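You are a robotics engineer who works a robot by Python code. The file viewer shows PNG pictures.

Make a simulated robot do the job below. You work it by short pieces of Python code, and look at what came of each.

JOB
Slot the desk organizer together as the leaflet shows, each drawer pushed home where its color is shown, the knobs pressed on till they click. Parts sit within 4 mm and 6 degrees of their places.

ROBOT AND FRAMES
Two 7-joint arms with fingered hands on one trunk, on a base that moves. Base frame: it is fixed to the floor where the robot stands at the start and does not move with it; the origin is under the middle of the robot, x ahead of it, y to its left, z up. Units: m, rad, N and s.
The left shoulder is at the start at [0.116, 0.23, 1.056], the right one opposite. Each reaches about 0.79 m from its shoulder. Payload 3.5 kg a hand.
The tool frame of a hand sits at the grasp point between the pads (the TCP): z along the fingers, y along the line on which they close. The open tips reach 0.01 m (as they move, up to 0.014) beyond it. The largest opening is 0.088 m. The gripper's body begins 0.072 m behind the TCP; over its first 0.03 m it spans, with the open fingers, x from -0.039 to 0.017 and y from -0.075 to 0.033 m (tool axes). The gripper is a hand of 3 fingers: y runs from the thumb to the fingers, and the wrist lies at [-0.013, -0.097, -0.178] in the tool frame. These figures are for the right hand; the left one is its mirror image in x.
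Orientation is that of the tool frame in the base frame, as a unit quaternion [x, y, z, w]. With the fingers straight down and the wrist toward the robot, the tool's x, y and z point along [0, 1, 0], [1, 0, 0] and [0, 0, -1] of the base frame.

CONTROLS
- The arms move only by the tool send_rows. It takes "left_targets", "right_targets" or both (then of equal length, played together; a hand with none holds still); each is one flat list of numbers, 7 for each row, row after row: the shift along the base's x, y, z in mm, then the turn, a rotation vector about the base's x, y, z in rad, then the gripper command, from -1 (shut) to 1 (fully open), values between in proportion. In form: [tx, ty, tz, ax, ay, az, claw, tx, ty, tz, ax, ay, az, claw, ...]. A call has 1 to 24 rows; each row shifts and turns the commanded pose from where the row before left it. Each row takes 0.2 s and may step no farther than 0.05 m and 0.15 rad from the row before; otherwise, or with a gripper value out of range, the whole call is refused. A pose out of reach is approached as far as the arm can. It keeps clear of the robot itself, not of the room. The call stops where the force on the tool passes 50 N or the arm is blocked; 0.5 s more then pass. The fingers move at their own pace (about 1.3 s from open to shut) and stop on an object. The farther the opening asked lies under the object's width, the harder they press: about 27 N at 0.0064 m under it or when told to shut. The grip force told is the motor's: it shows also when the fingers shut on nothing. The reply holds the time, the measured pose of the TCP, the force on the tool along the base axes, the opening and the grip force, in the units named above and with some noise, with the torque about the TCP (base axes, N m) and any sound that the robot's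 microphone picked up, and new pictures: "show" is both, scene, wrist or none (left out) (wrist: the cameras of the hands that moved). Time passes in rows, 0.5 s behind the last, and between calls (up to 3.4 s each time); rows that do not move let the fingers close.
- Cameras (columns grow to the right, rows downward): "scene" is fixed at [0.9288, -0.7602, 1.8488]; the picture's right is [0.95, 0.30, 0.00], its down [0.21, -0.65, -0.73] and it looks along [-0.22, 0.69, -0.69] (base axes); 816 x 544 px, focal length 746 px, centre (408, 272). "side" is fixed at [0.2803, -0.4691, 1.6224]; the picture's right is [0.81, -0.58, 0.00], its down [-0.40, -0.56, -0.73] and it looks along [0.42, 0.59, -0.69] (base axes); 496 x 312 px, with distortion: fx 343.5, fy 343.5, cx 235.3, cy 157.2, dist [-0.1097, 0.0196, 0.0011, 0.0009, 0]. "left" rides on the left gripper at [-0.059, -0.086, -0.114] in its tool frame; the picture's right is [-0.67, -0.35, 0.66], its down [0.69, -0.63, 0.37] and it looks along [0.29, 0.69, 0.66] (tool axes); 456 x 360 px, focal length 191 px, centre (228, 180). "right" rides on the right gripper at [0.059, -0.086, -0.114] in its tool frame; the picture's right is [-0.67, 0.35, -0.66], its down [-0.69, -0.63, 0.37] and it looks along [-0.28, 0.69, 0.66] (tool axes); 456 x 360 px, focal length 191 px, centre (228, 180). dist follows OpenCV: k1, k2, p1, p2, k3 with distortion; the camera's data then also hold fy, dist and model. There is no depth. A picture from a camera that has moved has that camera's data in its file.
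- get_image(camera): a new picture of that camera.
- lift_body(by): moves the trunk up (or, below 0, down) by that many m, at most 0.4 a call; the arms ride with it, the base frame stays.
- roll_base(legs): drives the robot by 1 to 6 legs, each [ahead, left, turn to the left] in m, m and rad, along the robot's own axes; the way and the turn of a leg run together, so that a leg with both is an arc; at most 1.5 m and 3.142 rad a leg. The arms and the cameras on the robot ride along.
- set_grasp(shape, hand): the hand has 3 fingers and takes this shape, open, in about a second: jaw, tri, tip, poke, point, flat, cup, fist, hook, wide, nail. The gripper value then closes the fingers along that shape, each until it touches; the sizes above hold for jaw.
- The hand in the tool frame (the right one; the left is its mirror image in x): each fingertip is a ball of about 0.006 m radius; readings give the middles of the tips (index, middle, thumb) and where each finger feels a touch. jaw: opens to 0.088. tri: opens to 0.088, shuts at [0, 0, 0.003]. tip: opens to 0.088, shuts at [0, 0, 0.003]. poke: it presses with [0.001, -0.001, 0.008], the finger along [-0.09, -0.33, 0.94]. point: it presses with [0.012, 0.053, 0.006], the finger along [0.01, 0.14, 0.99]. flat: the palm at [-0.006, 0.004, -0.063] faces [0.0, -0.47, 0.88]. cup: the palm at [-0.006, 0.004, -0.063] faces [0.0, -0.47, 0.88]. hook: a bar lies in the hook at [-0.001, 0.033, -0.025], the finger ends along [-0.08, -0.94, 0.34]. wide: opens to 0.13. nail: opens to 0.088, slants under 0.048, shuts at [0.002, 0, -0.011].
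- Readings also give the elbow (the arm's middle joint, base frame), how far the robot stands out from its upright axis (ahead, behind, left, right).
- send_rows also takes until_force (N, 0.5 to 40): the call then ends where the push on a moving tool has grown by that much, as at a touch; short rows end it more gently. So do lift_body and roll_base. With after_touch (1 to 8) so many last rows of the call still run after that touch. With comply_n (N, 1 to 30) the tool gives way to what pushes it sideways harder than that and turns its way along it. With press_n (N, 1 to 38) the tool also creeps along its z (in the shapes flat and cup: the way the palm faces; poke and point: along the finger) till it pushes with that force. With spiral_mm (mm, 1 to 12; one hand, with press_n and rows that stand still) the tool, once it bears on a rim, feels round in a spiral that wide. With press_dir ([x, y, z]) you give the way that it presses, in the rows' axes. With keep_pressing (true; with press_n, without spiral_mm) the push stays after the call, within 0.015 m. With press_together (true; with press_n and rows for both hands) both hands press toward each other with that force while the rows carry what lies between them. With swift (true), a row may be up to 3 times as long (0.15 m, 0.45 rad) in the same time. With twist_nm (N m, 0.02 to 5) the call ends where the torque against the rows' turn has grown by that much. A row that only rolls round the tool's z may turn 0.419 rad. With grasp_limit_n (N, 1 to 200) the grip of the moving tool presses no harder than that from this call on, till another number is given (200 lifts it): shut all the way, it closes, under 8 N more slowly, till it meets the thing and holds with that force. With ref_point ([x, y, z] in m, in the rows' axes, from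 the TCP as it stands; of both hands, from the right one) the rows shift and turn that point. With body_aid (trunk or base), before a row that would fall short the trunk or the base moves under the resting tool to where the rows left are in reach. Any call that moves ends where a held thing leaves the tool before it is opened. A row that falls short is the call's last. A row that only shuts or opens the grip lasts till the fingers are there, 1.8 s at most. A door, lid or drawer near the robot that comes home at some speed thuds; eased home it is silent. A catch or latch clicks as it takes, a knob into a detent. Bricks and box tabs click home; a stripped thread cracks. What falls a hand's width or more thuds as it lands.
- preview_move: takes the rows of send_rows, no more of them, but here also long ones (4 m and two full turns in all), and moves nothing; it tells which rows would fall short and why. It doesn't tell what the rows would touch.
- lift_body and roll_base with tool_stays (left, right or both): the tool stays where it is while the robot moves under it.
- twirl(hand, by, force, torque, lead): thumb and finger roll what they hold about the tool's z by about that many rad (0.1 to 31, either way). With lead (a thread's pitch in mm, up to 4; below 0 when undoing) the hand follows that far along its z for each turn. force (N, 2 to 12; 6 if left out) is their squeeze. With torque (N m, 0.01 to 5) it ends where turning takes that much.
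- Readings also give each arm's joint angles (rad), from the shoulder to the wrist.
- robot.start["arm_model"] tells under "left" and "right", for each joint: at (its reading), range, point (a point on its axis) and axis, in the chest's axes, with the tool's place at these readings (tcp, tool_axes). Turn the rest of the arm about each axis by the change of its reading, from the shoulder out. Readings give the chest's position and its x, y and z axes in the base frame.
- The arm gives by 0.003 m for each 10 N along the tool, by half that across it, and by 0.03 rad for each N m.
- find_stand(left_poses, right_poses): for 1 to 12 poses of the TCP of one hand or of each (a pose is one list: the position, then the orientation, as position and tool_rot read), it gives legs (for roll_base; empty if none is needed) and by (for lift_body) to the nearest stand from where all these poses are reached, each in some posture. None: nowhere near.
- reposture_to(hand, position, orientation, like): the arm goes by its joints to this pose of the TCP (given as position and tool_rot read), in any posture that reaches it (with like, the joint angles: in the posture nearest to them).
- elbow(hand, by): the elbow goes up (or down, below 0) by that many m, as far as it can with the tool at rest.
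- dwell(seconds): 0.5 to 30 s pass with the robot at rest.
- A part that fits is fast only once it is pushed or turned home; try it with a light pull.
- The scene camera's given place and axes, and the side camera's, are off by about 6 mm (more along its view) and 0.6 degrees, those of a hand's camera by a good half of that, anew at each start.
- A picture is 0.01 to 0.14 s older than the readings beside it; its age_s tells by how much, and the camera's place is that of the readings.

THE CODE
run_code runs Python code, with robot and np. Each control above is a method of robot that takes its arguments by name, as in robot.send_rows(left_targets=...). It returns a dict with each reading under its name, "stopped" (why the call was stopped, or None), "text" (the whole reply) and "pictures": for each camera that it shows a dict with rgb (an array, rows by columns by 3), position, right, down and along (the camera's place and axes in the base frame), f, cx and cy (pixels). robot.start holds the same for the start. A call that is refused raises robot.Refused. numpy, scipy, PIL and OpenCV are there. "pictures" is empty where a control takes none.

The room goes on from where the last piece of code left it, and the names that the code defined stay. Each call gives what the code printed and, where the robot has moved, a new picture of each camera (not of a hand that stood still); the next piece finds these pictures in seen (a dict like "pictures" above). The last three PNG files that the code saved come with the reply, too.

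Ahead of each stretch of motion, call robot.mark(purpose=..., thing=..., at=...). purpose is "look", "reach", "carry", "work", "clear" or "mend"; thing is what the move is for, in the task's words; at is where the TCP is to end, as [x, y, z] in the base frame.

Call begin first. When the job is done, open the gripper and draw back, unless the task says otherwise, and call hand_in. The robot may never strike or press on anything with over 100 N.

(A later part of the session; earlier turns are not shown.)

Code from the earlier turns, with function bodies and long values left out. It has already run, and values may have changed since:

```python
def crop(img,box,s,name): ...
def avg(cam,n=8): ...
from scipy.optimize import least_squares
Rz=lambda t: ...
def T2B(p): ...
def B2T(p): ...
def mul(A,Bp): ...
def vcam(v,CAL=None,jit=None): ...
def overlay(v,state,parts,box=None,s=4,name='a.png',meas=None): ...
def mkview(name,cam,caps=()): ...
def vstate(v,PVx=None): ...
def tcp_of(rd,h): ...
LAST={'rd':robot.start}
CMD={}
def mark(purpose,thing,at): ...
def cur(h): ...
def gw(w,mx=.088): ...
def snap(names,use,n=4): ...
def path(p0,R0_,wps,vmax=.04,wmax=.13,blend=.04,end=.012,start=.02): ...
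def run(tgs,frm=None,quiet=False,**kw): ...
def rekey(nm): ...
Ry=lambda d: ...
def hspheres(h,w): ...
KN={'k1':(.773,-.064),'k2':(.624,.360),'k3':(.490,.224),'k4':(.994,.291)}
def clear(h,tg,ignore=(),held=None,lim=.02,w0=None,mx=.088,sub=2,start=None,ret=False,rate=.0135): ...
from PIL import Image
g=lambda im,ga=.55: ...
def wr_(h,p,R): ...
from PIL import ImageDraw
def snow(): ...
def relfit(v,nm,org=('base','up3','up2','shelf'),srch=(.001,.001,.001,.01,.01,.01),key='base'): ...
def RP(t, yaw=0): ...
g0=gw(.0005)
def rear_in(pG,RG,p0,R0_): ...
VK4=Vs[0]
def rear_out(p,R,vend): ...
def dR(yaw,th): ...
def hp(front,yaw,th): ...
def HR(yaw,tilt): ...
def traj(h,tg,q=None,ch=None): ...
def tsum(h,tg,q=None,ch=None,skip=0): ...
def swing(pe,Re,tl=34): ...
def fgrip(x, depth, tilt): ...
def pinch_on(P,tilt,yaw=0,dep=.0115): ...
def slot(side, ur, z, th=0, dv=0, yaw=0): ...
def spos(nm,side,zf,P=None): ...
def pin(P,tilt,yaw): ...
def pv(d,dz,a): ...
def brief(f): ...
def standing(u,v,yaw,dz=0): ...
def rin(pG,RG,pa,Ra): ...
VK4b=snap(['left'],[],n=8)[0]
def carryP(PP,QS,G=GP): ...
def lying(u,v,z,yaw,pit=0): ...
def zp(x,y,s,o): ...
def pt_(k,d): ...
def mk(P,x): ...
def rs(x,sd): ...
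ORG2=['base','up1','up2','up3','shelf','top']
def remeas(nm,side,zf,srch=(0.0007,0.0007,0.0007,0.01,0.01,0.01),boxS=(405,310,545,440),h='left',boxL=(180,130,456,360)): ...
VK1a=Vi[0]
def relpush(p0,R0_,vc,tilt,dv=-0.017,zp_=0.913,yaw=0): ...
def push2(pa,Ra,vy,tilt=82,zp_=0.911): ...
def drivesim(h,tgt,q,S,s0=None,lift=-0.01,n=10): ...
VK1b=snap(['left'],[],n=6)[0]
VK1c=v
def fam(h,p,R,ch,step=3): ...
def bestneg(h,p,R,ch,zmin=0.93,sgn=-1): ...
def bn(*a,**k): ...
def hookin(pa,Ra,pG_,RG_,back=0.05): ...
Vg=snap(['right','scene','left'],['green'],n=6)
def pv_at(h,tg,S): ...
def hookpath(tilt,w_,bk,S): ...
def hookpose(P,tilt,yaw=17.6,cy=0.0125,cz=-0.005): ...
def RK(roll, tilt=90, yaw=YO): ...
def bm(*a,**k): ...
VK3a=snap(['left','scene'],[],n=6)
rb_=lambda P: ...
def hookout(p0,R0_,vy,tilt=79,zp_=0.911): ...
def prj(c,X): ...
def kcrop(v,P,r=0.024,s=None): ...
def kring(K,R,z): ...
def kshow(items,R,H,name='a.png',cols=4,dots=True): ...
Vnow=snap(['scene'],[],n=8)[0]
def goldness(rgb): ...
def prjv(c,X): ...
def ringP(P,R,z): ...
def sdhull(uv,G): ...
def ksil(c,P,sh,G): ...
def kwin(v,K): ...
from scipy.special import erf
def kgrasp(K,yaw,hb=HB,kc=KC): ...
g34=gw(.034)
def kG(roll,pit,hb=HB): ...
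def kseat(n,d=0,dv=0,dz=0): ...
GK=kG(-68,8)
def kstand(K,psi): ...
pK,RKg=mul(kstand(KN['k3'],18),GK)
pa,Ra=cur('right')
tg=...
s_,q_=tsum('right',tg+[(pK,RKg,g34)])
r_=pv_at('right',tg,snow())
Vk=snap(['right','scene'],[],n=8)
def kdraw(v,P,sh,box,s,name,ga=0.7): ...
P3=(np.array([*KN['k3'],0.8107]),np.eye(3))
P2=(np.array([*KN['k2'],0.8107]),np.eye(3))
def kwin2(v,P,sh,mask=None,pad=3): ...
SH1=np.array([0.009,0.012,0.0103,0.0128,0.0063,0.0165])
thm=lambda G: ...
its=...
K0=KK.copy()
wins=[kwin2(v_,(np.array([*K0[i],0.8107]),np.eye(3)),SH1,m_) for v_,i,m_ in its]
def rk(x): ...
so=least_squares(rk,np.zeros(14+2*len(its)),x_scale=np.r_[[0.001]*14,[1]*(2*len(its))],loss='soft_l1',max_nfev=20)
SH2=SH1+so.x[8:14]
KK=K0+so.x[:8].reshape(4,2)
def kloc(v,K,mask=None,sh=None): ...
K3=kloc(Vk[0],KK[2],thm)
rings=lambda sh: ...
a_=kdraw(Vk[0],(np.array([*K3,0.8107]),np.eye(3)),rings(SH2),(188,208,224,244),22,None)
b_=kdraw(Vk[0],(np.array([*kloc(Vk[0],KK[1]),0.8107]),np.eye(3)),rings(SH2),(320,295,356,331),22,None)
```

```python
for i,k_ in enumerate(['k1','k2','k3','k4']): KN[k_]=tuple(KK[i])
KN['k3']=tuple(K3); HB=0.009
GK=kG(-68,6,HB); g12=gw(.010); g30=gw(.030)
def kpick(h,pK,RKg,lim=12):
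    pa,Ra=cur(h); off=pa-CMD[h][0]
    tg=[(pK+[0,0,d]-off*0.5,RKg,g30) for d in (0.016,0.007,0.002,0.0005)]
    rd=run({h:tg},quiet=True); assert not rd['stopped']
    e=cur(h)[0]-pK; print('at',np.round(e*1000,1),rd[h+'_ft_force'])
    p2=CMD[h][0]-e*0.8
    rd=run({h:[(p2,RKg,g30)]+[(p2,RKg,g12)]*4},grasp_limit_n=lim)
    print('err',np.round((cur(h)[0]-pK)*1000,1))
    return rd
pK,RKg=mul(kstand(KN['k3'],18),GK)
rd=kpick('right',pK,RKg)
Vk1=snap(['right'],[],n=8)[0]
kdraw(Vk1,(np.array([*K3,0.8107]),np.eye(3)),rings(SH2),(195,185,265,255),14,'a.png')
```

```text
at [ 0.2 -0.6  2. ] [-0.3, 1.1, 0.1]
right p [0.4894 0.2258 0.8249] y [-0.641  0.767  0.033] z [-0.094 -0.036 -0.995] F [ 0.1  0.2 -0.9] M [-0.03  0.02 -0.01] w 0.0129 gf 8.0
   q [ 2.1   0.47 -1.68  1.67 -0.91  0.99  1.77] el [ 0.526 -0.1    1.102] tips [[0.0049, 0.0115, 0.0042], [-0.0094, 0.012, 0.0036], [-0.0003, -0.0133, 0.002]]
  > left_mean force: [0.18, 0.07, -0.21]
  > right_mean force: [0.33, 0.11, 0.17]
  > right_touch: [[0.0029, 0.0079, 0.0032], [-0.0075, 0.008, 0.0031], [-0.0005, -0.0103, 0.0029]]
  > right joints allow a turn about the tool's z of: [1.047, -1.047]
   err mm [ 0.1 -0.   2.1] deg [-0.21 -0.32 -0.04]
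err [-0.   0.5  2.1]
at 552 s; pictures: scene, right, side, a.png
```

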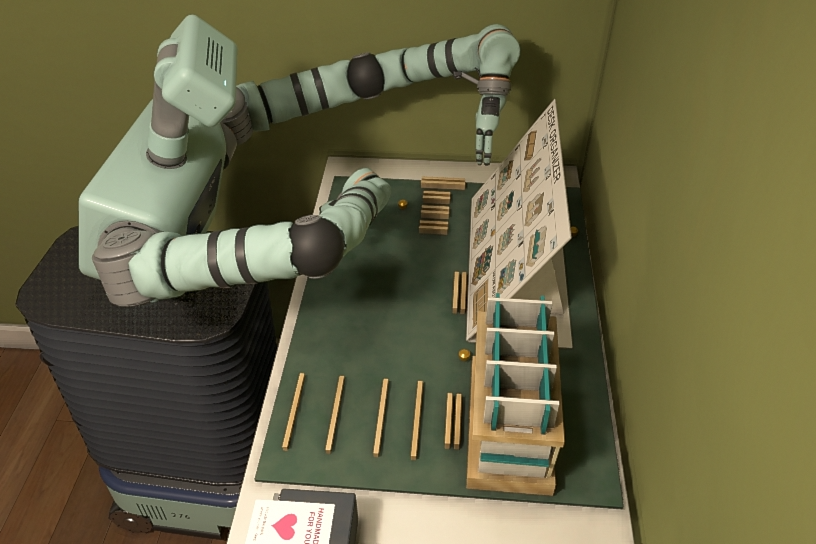

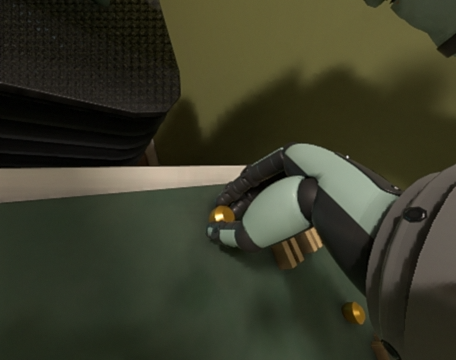

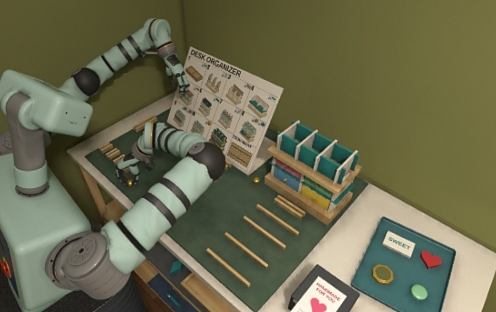

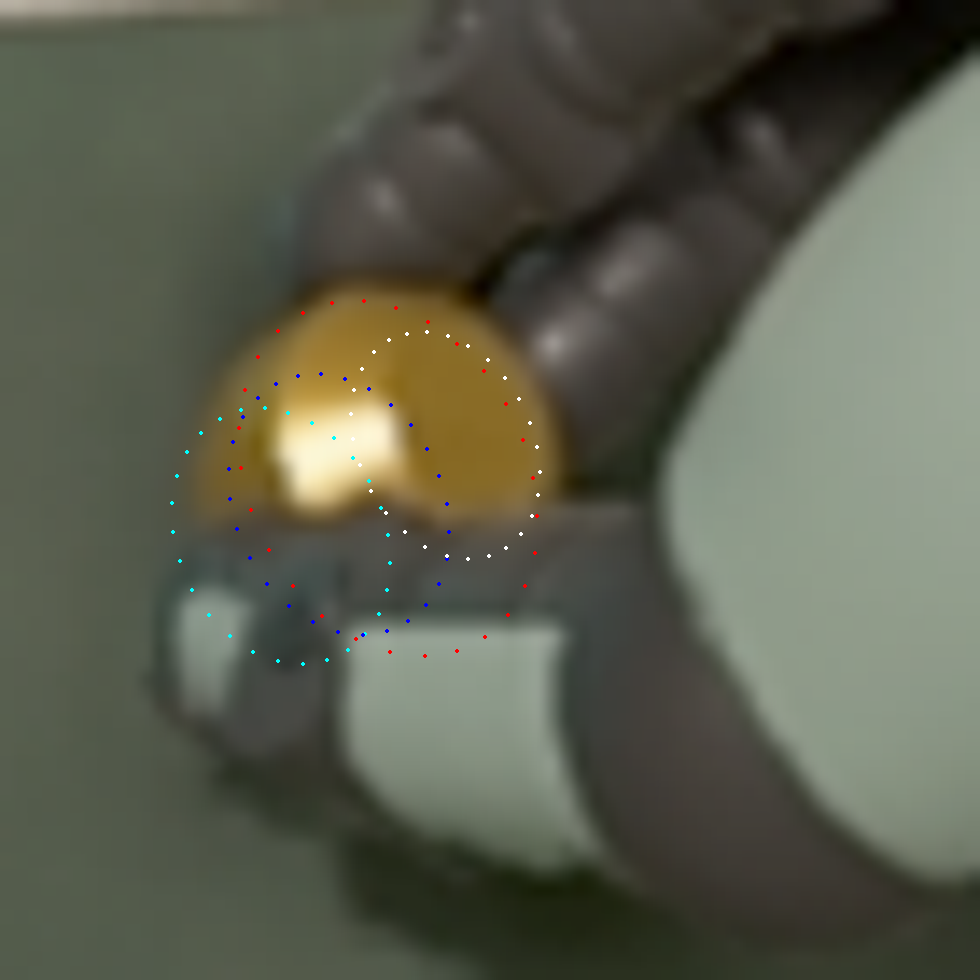

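```python
g4=gw(.004)
p2,R2=CMD['right']
rd=run({'right':[(p2,R2,g4)]*3},grasp_limit_n=20)
Vk2=snap(['right'],[],n=8)[0]
a_=kdraw(Vk1,(np.array([*K3,0.8107]),np.eye(3)),[],(200,195,250,245),15,None); b_=kdraw(Vk2,(np.array([*K3,0.8107]),np.eye(3)),[],(200,195,250,245),15,None)
Image.fromarray(np.hstack([np.array(a_),np.array(b_)])).save('a.png')
def kcarry(n,pa,Ra,G,back=0.019,via=None):
    pP_,RP_=mul(kseat(n,-back),G)
    wps=[(pa+[0,0,0.035],Ra,g4)]+(via or [])+[(pP_+[-0.045,0.05,0.045],Ry(22)@RP_,g4),(pP_+[-0.012,0.008,0.012],Ry(3)@RP_,g4),(pP_,RP_,g4)]
    return path(pa,Ra,wps,vmax=0.04,wmax=0.12,blend=0.025,start=0.01,end=0.006)
pa,Ra=cur('right')
tg=kcarry('yellow',pa,Ra,GK,via=[(np.array([0.61,0.03,0.915]),HR(120,25),g4)])
print(len(tg)); clear('right',tg,ignore=('k3',),lim=.025,mx=.088,rate=0); s_,q_=tsum('right',tg); print(s_); print(pv_at('right',tg[:24],snow()))
tgp=[mul(kseat('yellow',-d),GK)+(g4,) for d in (0.015,0.01,0.005,0)]; print(tsum('right',tgp,q=q_)[0])
```

```text
right p [0.49   0.2249 0.8234] y [-0.641  0.767  0.042] z [-0.096 -0.026 -0.995] F [ 1.2 -0.   3.1] M [ 0.04 -0.05 -0.01] w 0.0104 gf 20.2
   q [ 2.09  0.48 -1.68  1.68 -0.91  0.98  1.76] el [ 0.527 -0.104  1.1  ] tips [[0.0087, 0.0058, 0.0029], [-0.0098, 0.0126, 0.0045], [0.0001, -0.0105, 0.0018]]
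  > left_mean force: [-0.02, -0.1, -0.01]
  > right_mean force: [-0.22, -0.16, 3.13]
  > right_touch: [[0.0046, 0.0051, 0.0023], [-0.0091, 0.0103, 0.0041], [-0.0013, -0.0075, 0.0021]]
  > right joints allow a turn about the tool's z of: [1.222, -1.047]
   err mm [ 0.7 -1.   0.6] deg [ 0.35 -0.17 -0.02]
20
right clear: bbox 7.5(cam@18), table 7.6(thumb@0), base 9.0(idx@19), holdB 16.0(idx@19), yellow 21.2(thumb@19), rails 22.7(palm@19)
margin 0.48 (q4@9) min|q6| 0.30 maxstep 0.37 err 0.1 elz 1.01 end [1.0, 1.5, -1.0, 1.6, -0.1, 0.3, -0.4]
ok
margin 0.90 (q4@0) min|q6| 0.34 maxstep 0.02 err 0.1 elz 1.01 end [1.1, 1.5, -1.1, 1.5, -0.2, 0.4, -0.3]
at 553 s; pictures: scene, side, a.png
```

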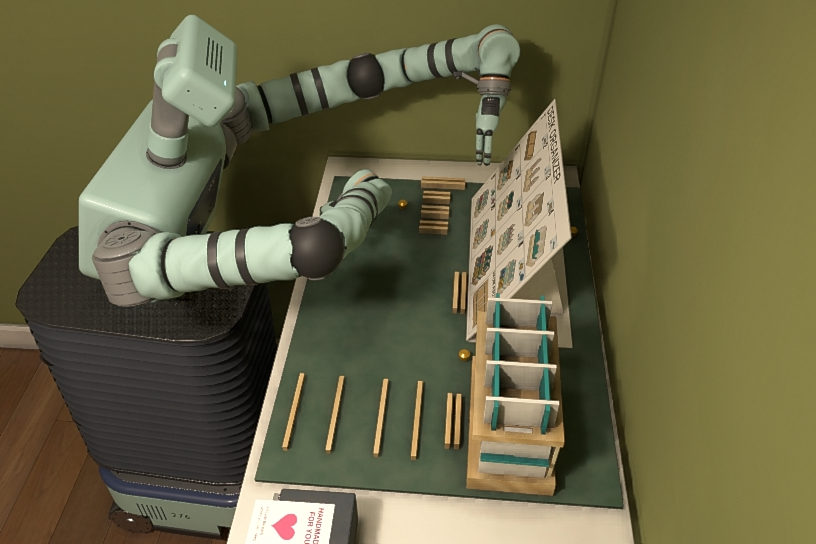

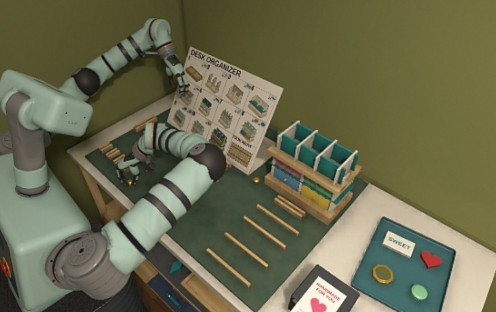

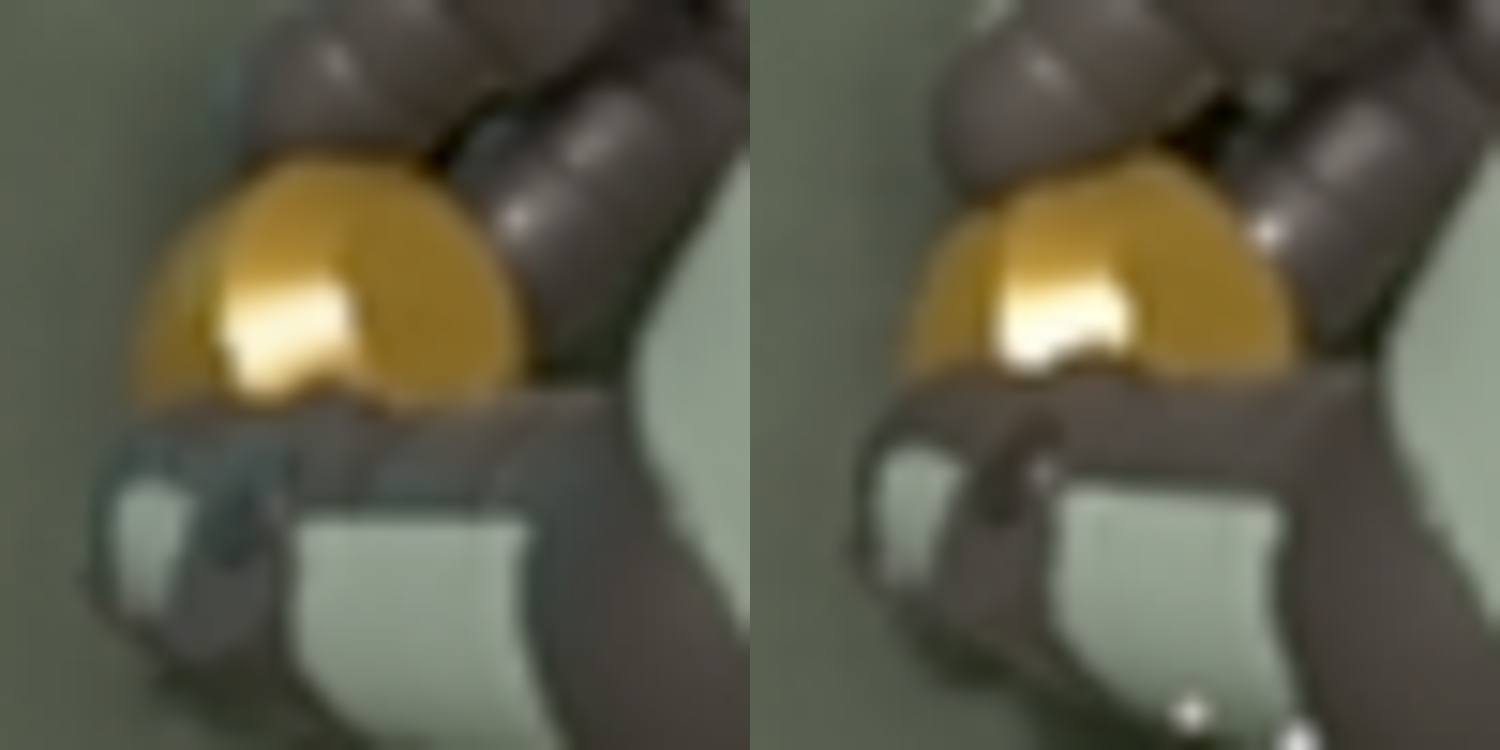

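```python
mark('mend','knob',pK)
p2,R2=CMD['right']; p2=p2+[0,0,0.0007]; g8=gw(.009)
rd=run({'right':[(p2,R2,gw(.026))]*2+[(p2,R2,g8)]*4},grasp_limit_n=9)
def kcirc(T):
    T=np.array(T,float); A=np.c_[2*T[:,:2],np.ones(3)]; s=np.linalg.solve(A,(T[:,:2]**2).sum(1)); return s[:2],np.sqrt(s[2]+s[0]**2+s[1]**2),T[:,2].mean()
print(kcirc(rd['right_touch']),kcirc(rd['right_fingertips']))
Vk2=snap(['right'],[],n=8)[0]
a_=kdraw(Vk1,(np.array([*K3,0.8107]),np.eye(3)),[],(200,195,250,245),15,None); b_=kdraw(Vk2,(np.array([*K3,0.8107]),np.eye(3)),[],(200,195,250,245),15,None)
Image.fromarray(np.hstack([np.array(a_),np.array(b_)])).save('a.png')
```

```text
right p [0.4879 0.2264 0.8224] y [-0.642  0.766  0.04 ] z [-0.103 -0.034 -0.994] F [-0.2 -0.6  0.5] M [ 0.01  0.01 -0.01] w 0.012 gf 6.7
   q [ 2.09  0.47 -1.68  1.67 -0.91  0.99  1.77] el [ 0.528 -0.1    1.098] tips [[0.0053, 0.0058, 0.0014], [-0.0094, 0.0148, 0.0038], [0.0006, -0.0111, 0.0022]]
  > left_mean force: [0.16, 0.01, -0.16]
  > right_mean force: [-0.01, -0.08, 0.37]
  > right_touch: [[0.0013, 0.0037, 0.0019], [-0.0084, 0.0102, 0.0024], [-0.0021, -0.0082, 0.0026]]
  > right joints allow a turn about the tool's z of: [1.222, -1.047]
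   err mm [-1.4  0.6 -1.1] deg [-0.09  0.19  0.1 ]
(array([-0.0082, -0.    ]), np.float64(0.010217873711865312), np.float64(0.0023)) (array([-0.0081,  0.0004]), np.float64(0.01443648922996049), np.float64(0.002466666666666667))
at 555 s; pictures: scene, side, a.png
```

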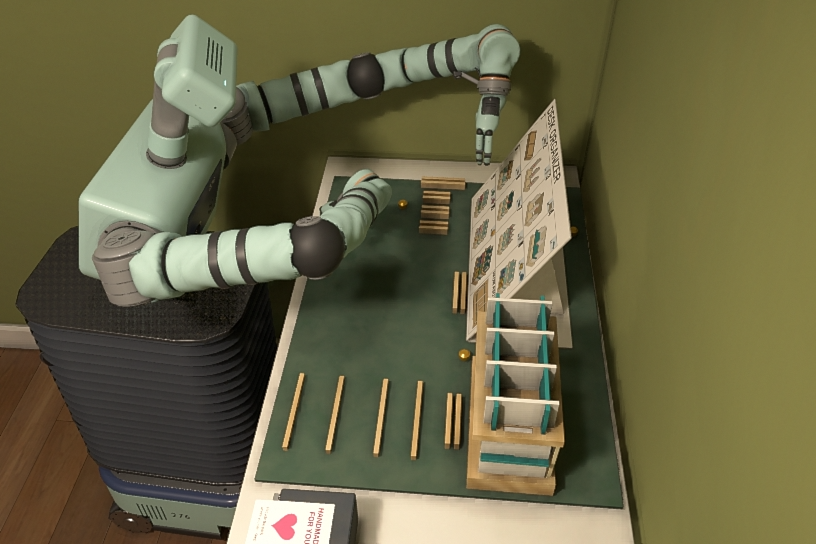

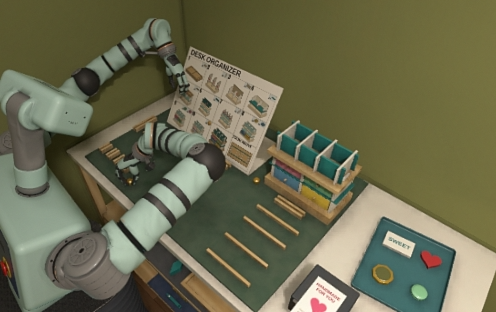

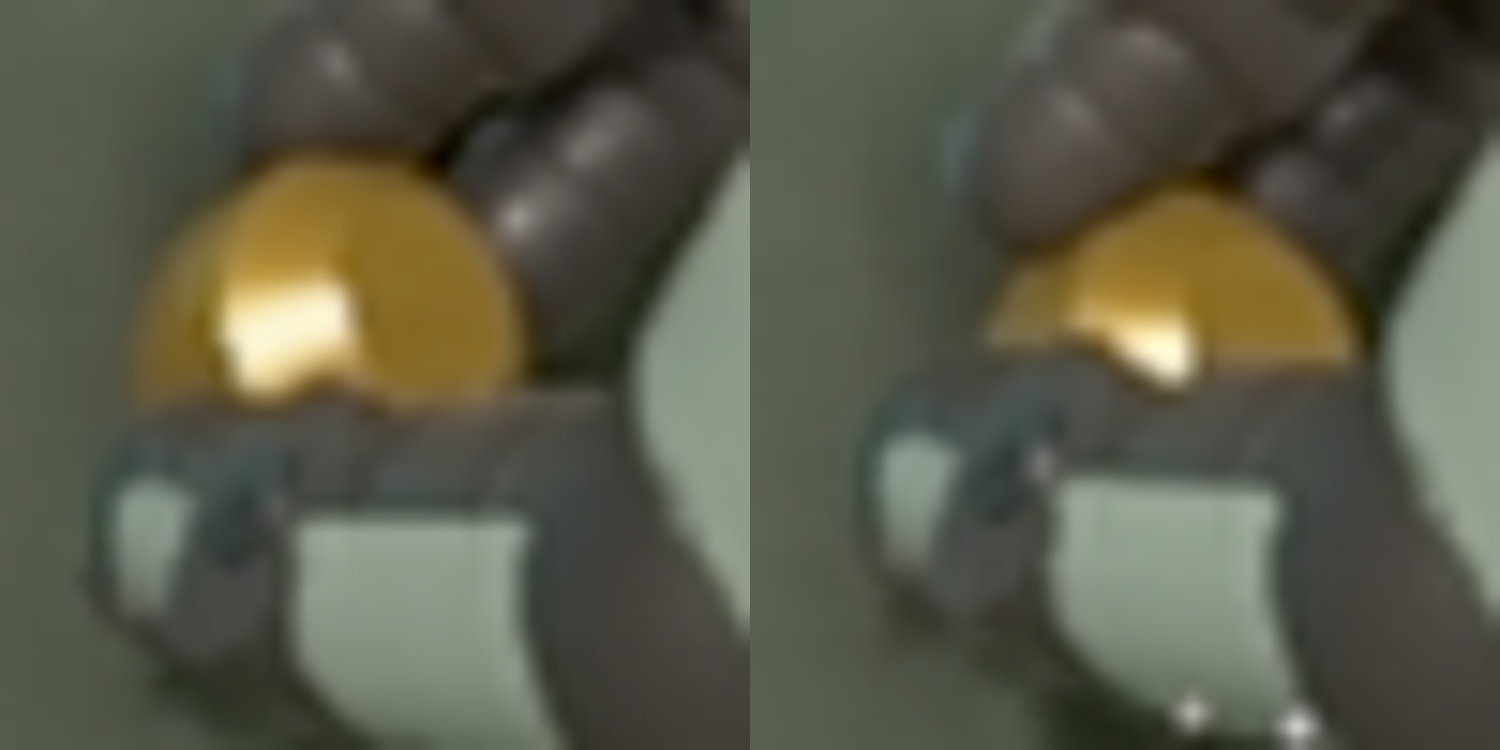

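```python
pa,Ra=cur('right'); kc_,_,_=kcirc(rd['right_touch'])
Kw=pa+Ra@np.array([kc_[0],kc_[1],0.003]); print(Kw)
KC=np.array([-0.0012,0.0,0.003]); GK=kG(-68,6,HB)
pK,RKg=mul(kstand(Kw[:2],18),GK); p2,R2=CMD['right']
rd=run({'right':[(p2,R2,g34)]*2+[(pK+[0,0,0.0005],RKg,g34)]*2})
Vk3=snap(['right'],[],n=8)[0]
def thumbmask(v,h='right',rad=0.0085):
    c=vcam(v); p,R=cur(h); w=LAST['rd'][h+'_grip_width']; X,r_,L_=hspheres(h,w)[:3]
    sel=[i for i,l in enumerate(L_) if l=='thumb']; Xw=p+np.array(X)[sel]@R.T; uv=prjv(c,Xw)
    dep=np.array([(T2B(x)-np.array(c['position']))@np.array(c['along']) for x in Xw]); rp=(np.array(r_)[sel]+0.0012)/dep*c['f']
    return lambda G: np.all(np.linalg.norm(G[:,None]-uv[None],axis=2)>rp[None],axis=1)
K3=kloc(Vk3,Kw[:2],thumbmask(Vk3)); print(K3)
pa,Ra=cur('right'); print('in tool',Ra.T@(np.array([*K3,0.8107+HB])-pa)*1000)
kdraw(Vk3,(np.array([*K3,0.8107]),np.eye(3)),rings(SH2),(195,185,265,255),14,'a.png')
```

```text
[0.4938 0.2316 0.8186]
right p [0.4931 0.23   0.8225] y [-0.641  0.767  0.043] z [-0.105 -0.033 -0.994] F [-0.5  0.5  0.6] M [-0.03 -0.    0.  ] w 0.0317 gf 0.2
   q [ 2.09  0.46 -1.67  1.64 -0.91  1.01  1.75] el [ 0.528 -0.097  1.096] tips [[0.0058, 0.0222, 0.0034], [-0.0087, 0.0231, 0.0036], [-0.0001, -0.0226, 0.0014]]
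  > right joints allow a turn about the tool's z of: [1.222, -1.047]
   err mm [-0.1 -0.9 -0.8] deg [-0.02  0.33 -0.01]
[0.4951 0.2384]
in tool [-7.1216  5.0807  2.308 ]
at 556 s; pictures: scene, right, side, a.png
```

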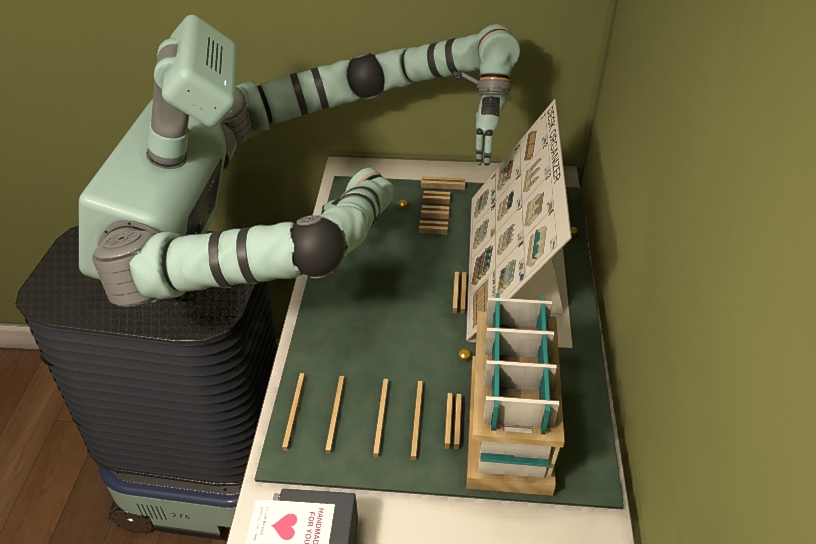

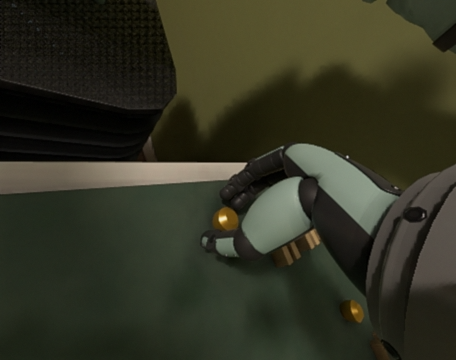

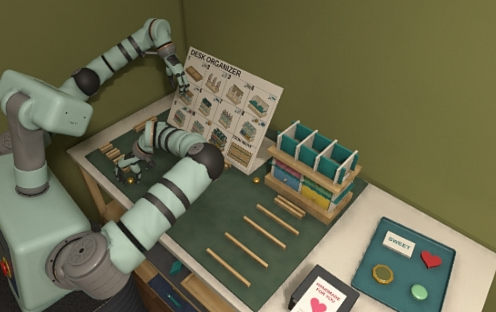

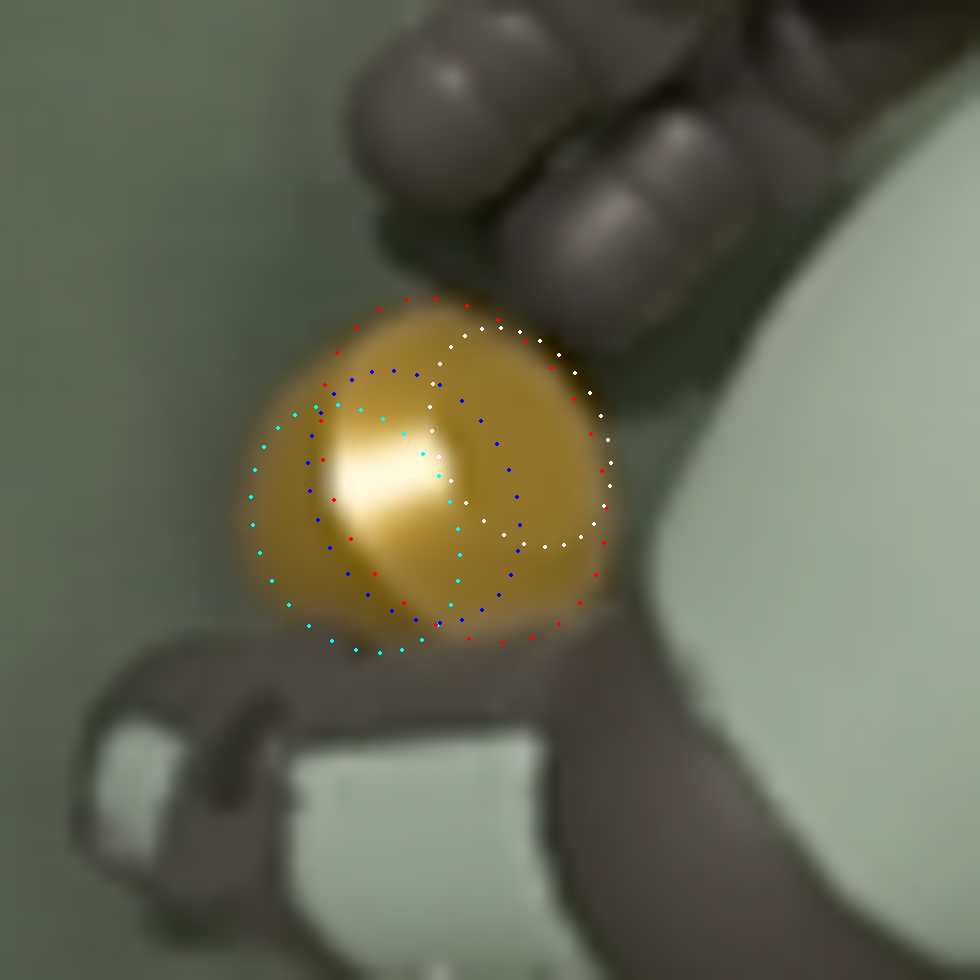

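```python
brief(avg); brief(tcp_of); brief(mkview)
ps_=np.array([B2T(robot.get_image(camera='right')['pictures']['right']['position']) for i in range(8)]); print(ps_.mean(0),ps_.std(0)*1000)
print(Vk3.keys(), Vk3.get('tcp'), CMD['right'][0], cur('right')[0])
```

```text
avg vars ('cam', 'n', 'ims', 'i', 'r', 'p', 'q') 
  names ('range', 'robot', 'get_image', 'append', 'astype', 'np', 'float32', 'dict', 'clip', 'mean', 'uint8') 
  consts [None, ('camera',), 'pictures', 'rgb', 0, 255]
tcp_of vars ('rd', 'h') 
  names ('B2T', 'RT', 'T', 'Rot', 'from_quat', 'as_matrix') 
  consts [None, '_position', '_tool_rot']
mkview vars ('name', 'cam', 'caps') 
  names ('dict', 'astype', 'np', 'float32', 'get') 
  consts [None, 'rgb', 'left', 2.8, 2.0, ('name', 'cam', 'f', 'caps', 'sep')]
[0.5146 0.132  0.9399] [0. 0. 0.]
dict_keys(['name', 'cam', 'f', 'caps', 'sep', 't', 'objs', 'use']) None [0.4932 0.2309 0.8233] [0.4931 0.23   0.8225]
at 556 s; pictures: none, as the robot has not moved
```

```python
def kin_tool(v,K,h='right'):
    pa,Ra=cur(h); return Ra.T@(np.array([K[0],K[1],0.8107+HB])-pa)
d_=kin_tool(Vk3,K3)-KC; d_[2]=0
p2,R2=CMD['right']; dw=cur('right')[1]@d_; dw[2]=0; p2=p2+dw
rd=run({'right':[(p2,R2,g34)]*2},quiet=True)
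Vk3=snap(['right'],[],n=6)[0]
K3=kloc(Vk3,K3,thumbmask(Vk3)); e_=kin_tool(Vk3,K3); print(K3,e_*1000)
a_=kdraw(Vk3,(np.array([*K3,0.8107]),np.eye(3)),rings(SH2),(195,190,250,245),14,None)
if abs(e_[0]-KC[0])<0.0013 and abs(e_[1])<0.0025:
    rd=run({'right':[(p2,R2,g8)]*5},grasp_limit_n=8)
    print(kcirc(rd['right_touch']),kcirc(rd['right_fingertips']))
Vk2=snap(['right'],[],n=8)[0]
b_=kdraw(Vk2,(np.array([*K3,0.8107]),np.eye(3)),rings(SH2),(195,190,250,245),14,None)
Image.fromarray(np.hstack([np.array(a_),np.array(b_)])).save('a.png')
```

```text
[0.4957 0.2361] [ 0.9498 -2.8904  3.6136]
at 557 s; pictures: scene, right, side, a.png
```

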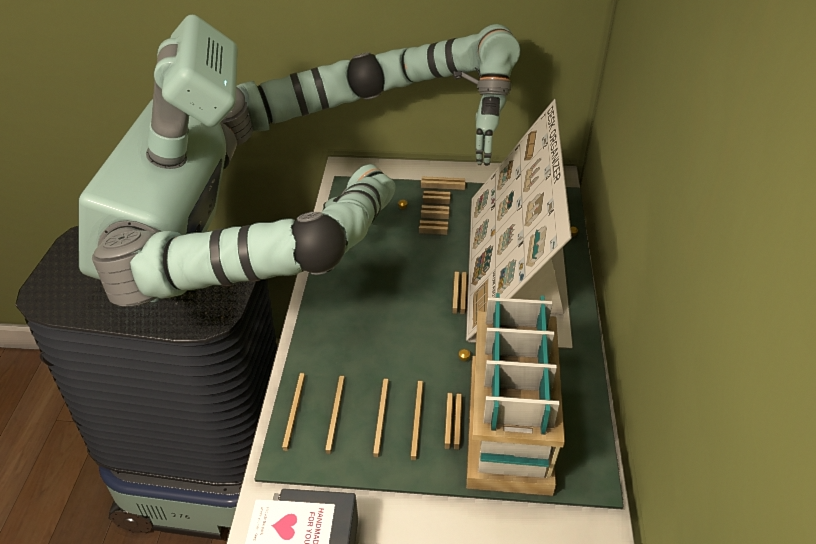

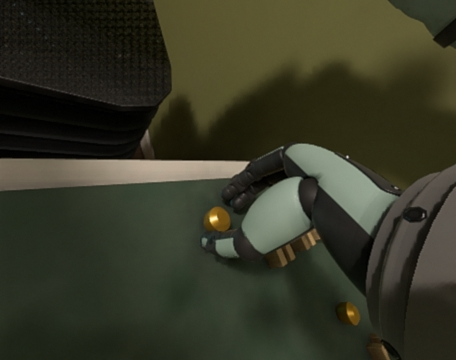

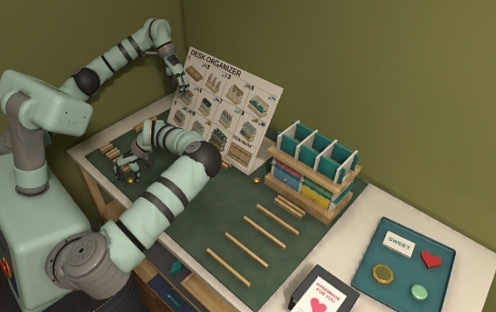

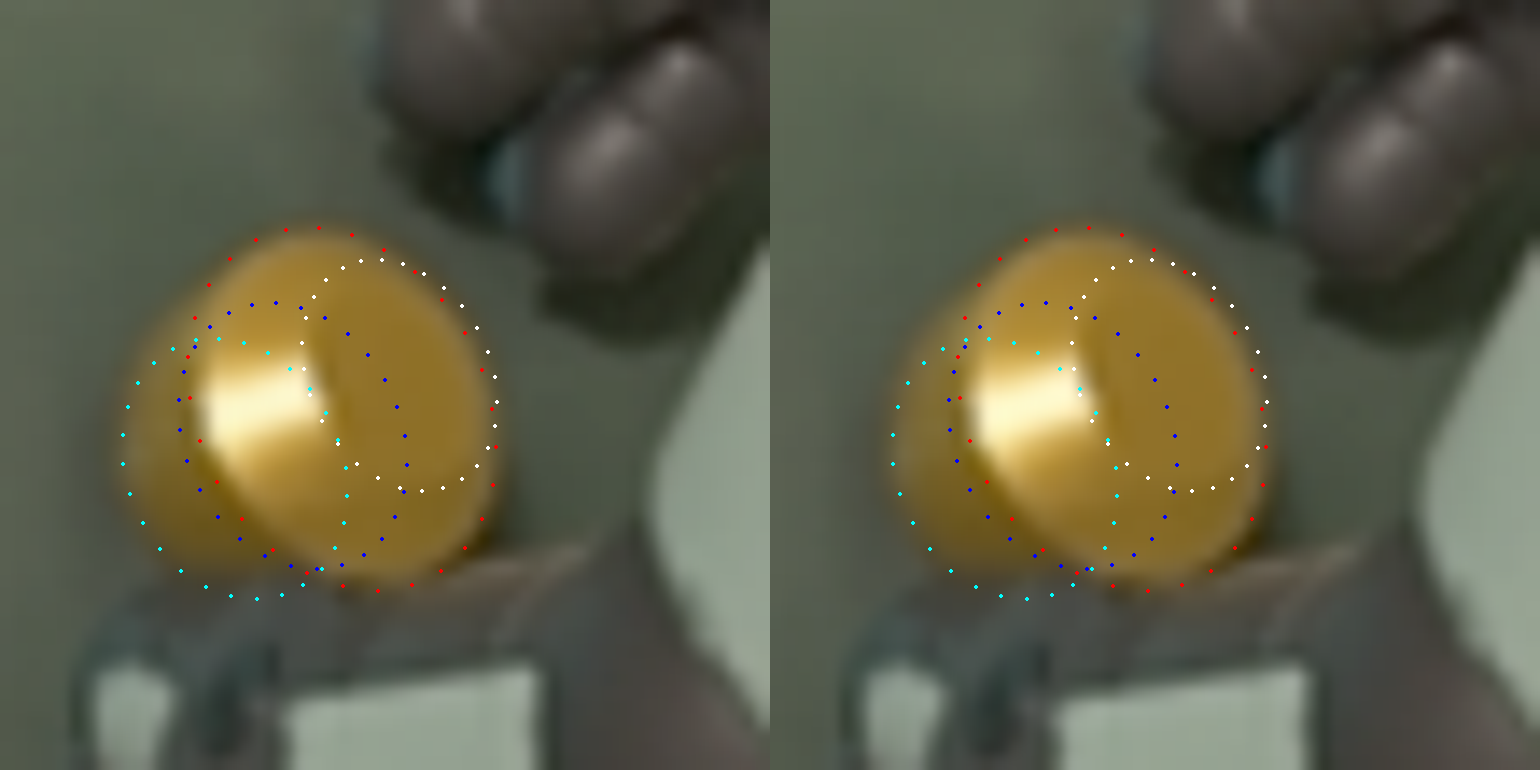

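```python
dw=cur('right')[1]@np.array([0.0012,-0.0032,0]); dw[2]=0; p2=CMD['right'][0]+dw
rd=run({'right':[(p2,R2,g34),(p2,R2,g34)]+[(p2,R2,g8)]*5},grasp_limit_n=8)
print(kcirc(rd['right_touch']),kcirc(rd['right_fingertips']))
Vk2=snap(['right'],[],n=8)[0]
a_=kdraw(Vk1,(np.array([*K3,0.8107]),np.eye(3)),[],(195,190,250,245),14,None)
b_=kdraw(Vk2,(np.array([*K3,0.8107]),np.eye(3)),rings(SH2),(195,190,250,245),14,None)
Image.fromarray(np.hstack([np.array(a_),np.array(b_)])).save('a.png')
```

```text
right p [0.4968 0.2347 0.8247] y [-0.641  0.767  0.043] z [-0.098 -0.027 -0.995] F [ 0.2 -0.6  0.2] M [-0.01 -0.01  0.01] w 0.0155 gf 6.8
   q [ 2.09  0.44 -1.67  1.62 -0.91  1.01  1.74] el [ 0.528 -0.093  1.094] tips [[0.0062, 0.0115, 0.0021], [-0.0091, 0.0133, 0.0033], [-0.0004, -0.0129, 0.0019]]
  > left_mean force: [-0.07, 0.02, -0.13]
  > right_mean force: [0.0, -0.09, -0.19]
  > right_touch: [[0.0031, 0.0089, 0.0024], [-0.0075, 0.0086, 0.002], [-0.0014, -0.009, 0.002]]
  > right joints allow a turn about the tool's z of: [1.047, -1.047]
   err mm [ 1.2 -0.7  1.4] deg [ 0.32 -0.06 -0.02]
(array([-0.002 ,  0.0007]), np.float64(0.009676057092176163), np.float64(0.002133333333333333)) (array([-0.0028,  0.0008]), np.float64(0.013953970985696236), np.float64(0.0024333333333333334))
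at 559 s; pictures: scene, right, side, a.png
```

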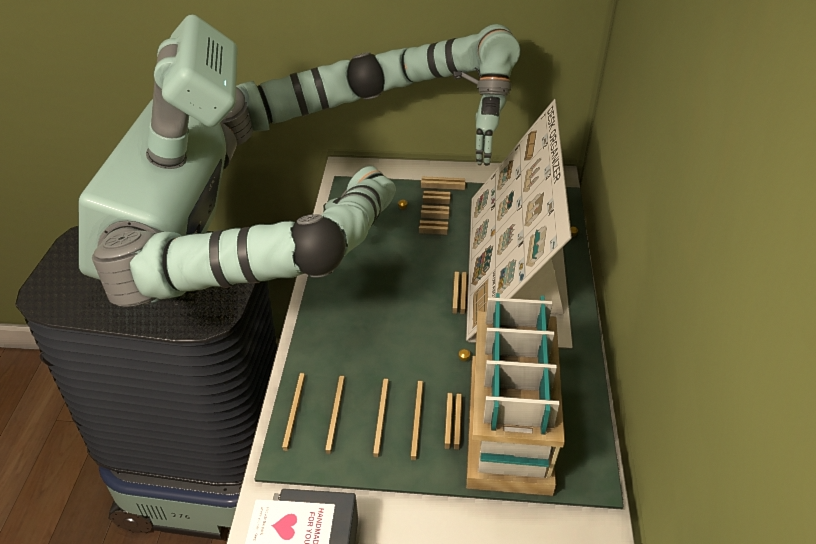

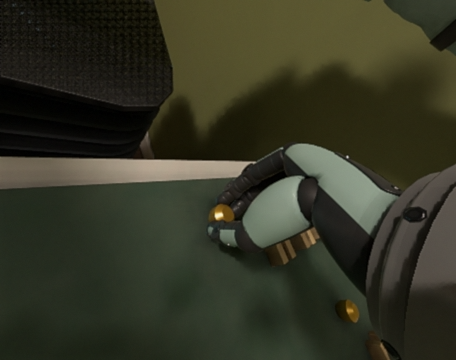

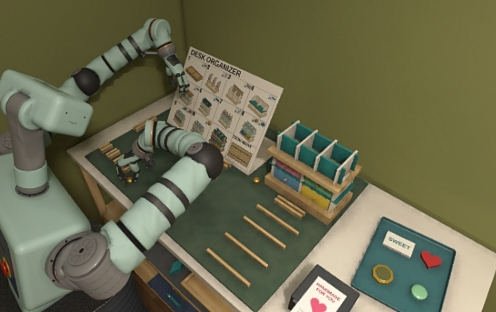

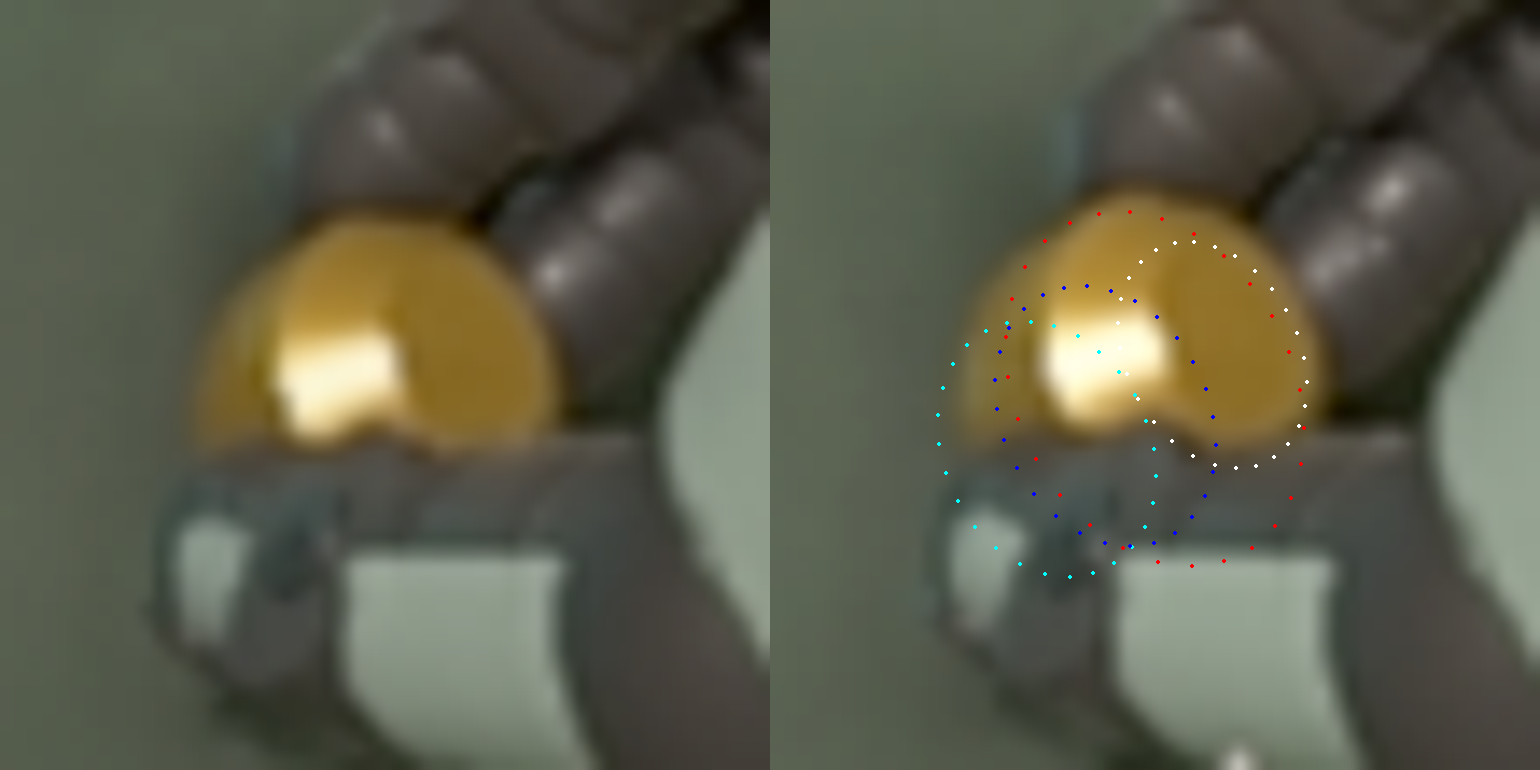

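```python
pa,Ra=cur('right')
KAX=Ra.T@np.array([0,0,-1.0]); print('knob axis in tool',KAX)
KC=np.array([-0.0022,0.0007,0.0025]); GK=kG(-68,6,HB); print(GK[1].T@np.array([1,0,0]))
def kcarry(n,pa,Ra,G,back=0.019,via=None,gg=g8):
    pP_,RP_=mul(kseat(n,-back),G)
    wps=[(pa+[0,0,0.035],Ra,gg)]+[(p_,R_,gg) for p_,R_ in (via or [])]+[(pP_+[-0.04,0.055,0.045],Ry(22)@RP_,gg),(pP_+[-0.010,0.010,0.012],Ry(4)@RP_,gg),(pP_,RP_,gg)]
    return path(pa,Ra,wps,vmax=0.04,wmax=0.11,blend=0.025,start=0.01,end=0.006)
tg=kcarry('yellow',pa,Ra,GK,via=[(np.array([0.61,0.03,0.915]),HR(120,25))])
print(len(tg)); clear('right',tg,ignore=('k3',),lim=.025,rate=0); s_,q_=tsum('right',tg); print(s_); r_=pv_at('right',tg[:24],snow()); print(r_)
assert r_=='ok' and len(tg)<=24
mark('carry','knob',mul(kseat('yellow'),GK)[0])
rd=run({'right':tg})
print(kcirc(rd['right_touch']),kcirc(rd['right_fingertips']))
for k_ in ORG2+['blue','yellow','pink','green']: rekey(k_)
ALLO=ORG2+['pink','blue','yellow','green']
Vy=snap(['right','scene'],ALLO,n=8)
overlay(Vy[0],vstate(Vy[0]),ALLO,box=(100,100,360,360),s=4,name='a.png')
crop(g(Vy[0]['cam']['rgb'],0.7),(170,170,270,270),10,'b.png')
crop(g(Vy[1]['cam']['rgb'],0.8),(400,400,500,500),10,'c.png')
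```

```text
knob axis in tool [-0.0926 -0.0427  0.9948]
[-0.0969 -0.0392  0.9945]
20
right clear: base 7.8(idx@19), bbox 8.8(cam@18), table 8.8(thumb@0), holdB 14.9(idx@19), yellow 20.7(thumb@19), rails 22.3(palm@19)
margin 0.48 (q4@9) min|q6| 0.31 maxstep 0.35 err 0.2 elz 1.01 end [1.0, 1.5, -1.0, 1.6, -0.2, 0.3, -0.3]
ok
right p [ 0.773  -0.2531  0.8606] y [-0.031  0.929 -0.37 ] z [ 0.995 -0.007 -0.102] F [ 0.2 -1.   0.2] M [0.01 0.04 0.03] w 0.0153 gf 8.5
   q [ 0.95  1.5  -0.88  1.64 -0.28  0.32 -0.25] el [ 0.325 -0.399  1.009] tips [[0.0062, 0.0115, 0.0021], [-0.0091, 0.0133, 0.0033], [-0.0004, -0.0129, 0.0019]]
  > right_touch: [[0.0037, 0.0087, 0.0029], [-0.0068, 0.0094, 0.0027], [0.0, -0.0077, 0.0019]]
  > right joints allow a turn about the tool's z of: [2.793, -0.349]
   err mm [-0.3  2.1 -1.4] deg [ 0.17 -0.15  0.21]
(array([-0.0021,  0.0014]), np.float64(0.009313345543315709), np.float64(0.0025)) (array([-0.0028,  0.0008]), np.float64(0.013953970985696236), np.float64(0.0024333333333333334))
at 564 s; pictures: scene, right, side, a.png, b.png, c.png
```

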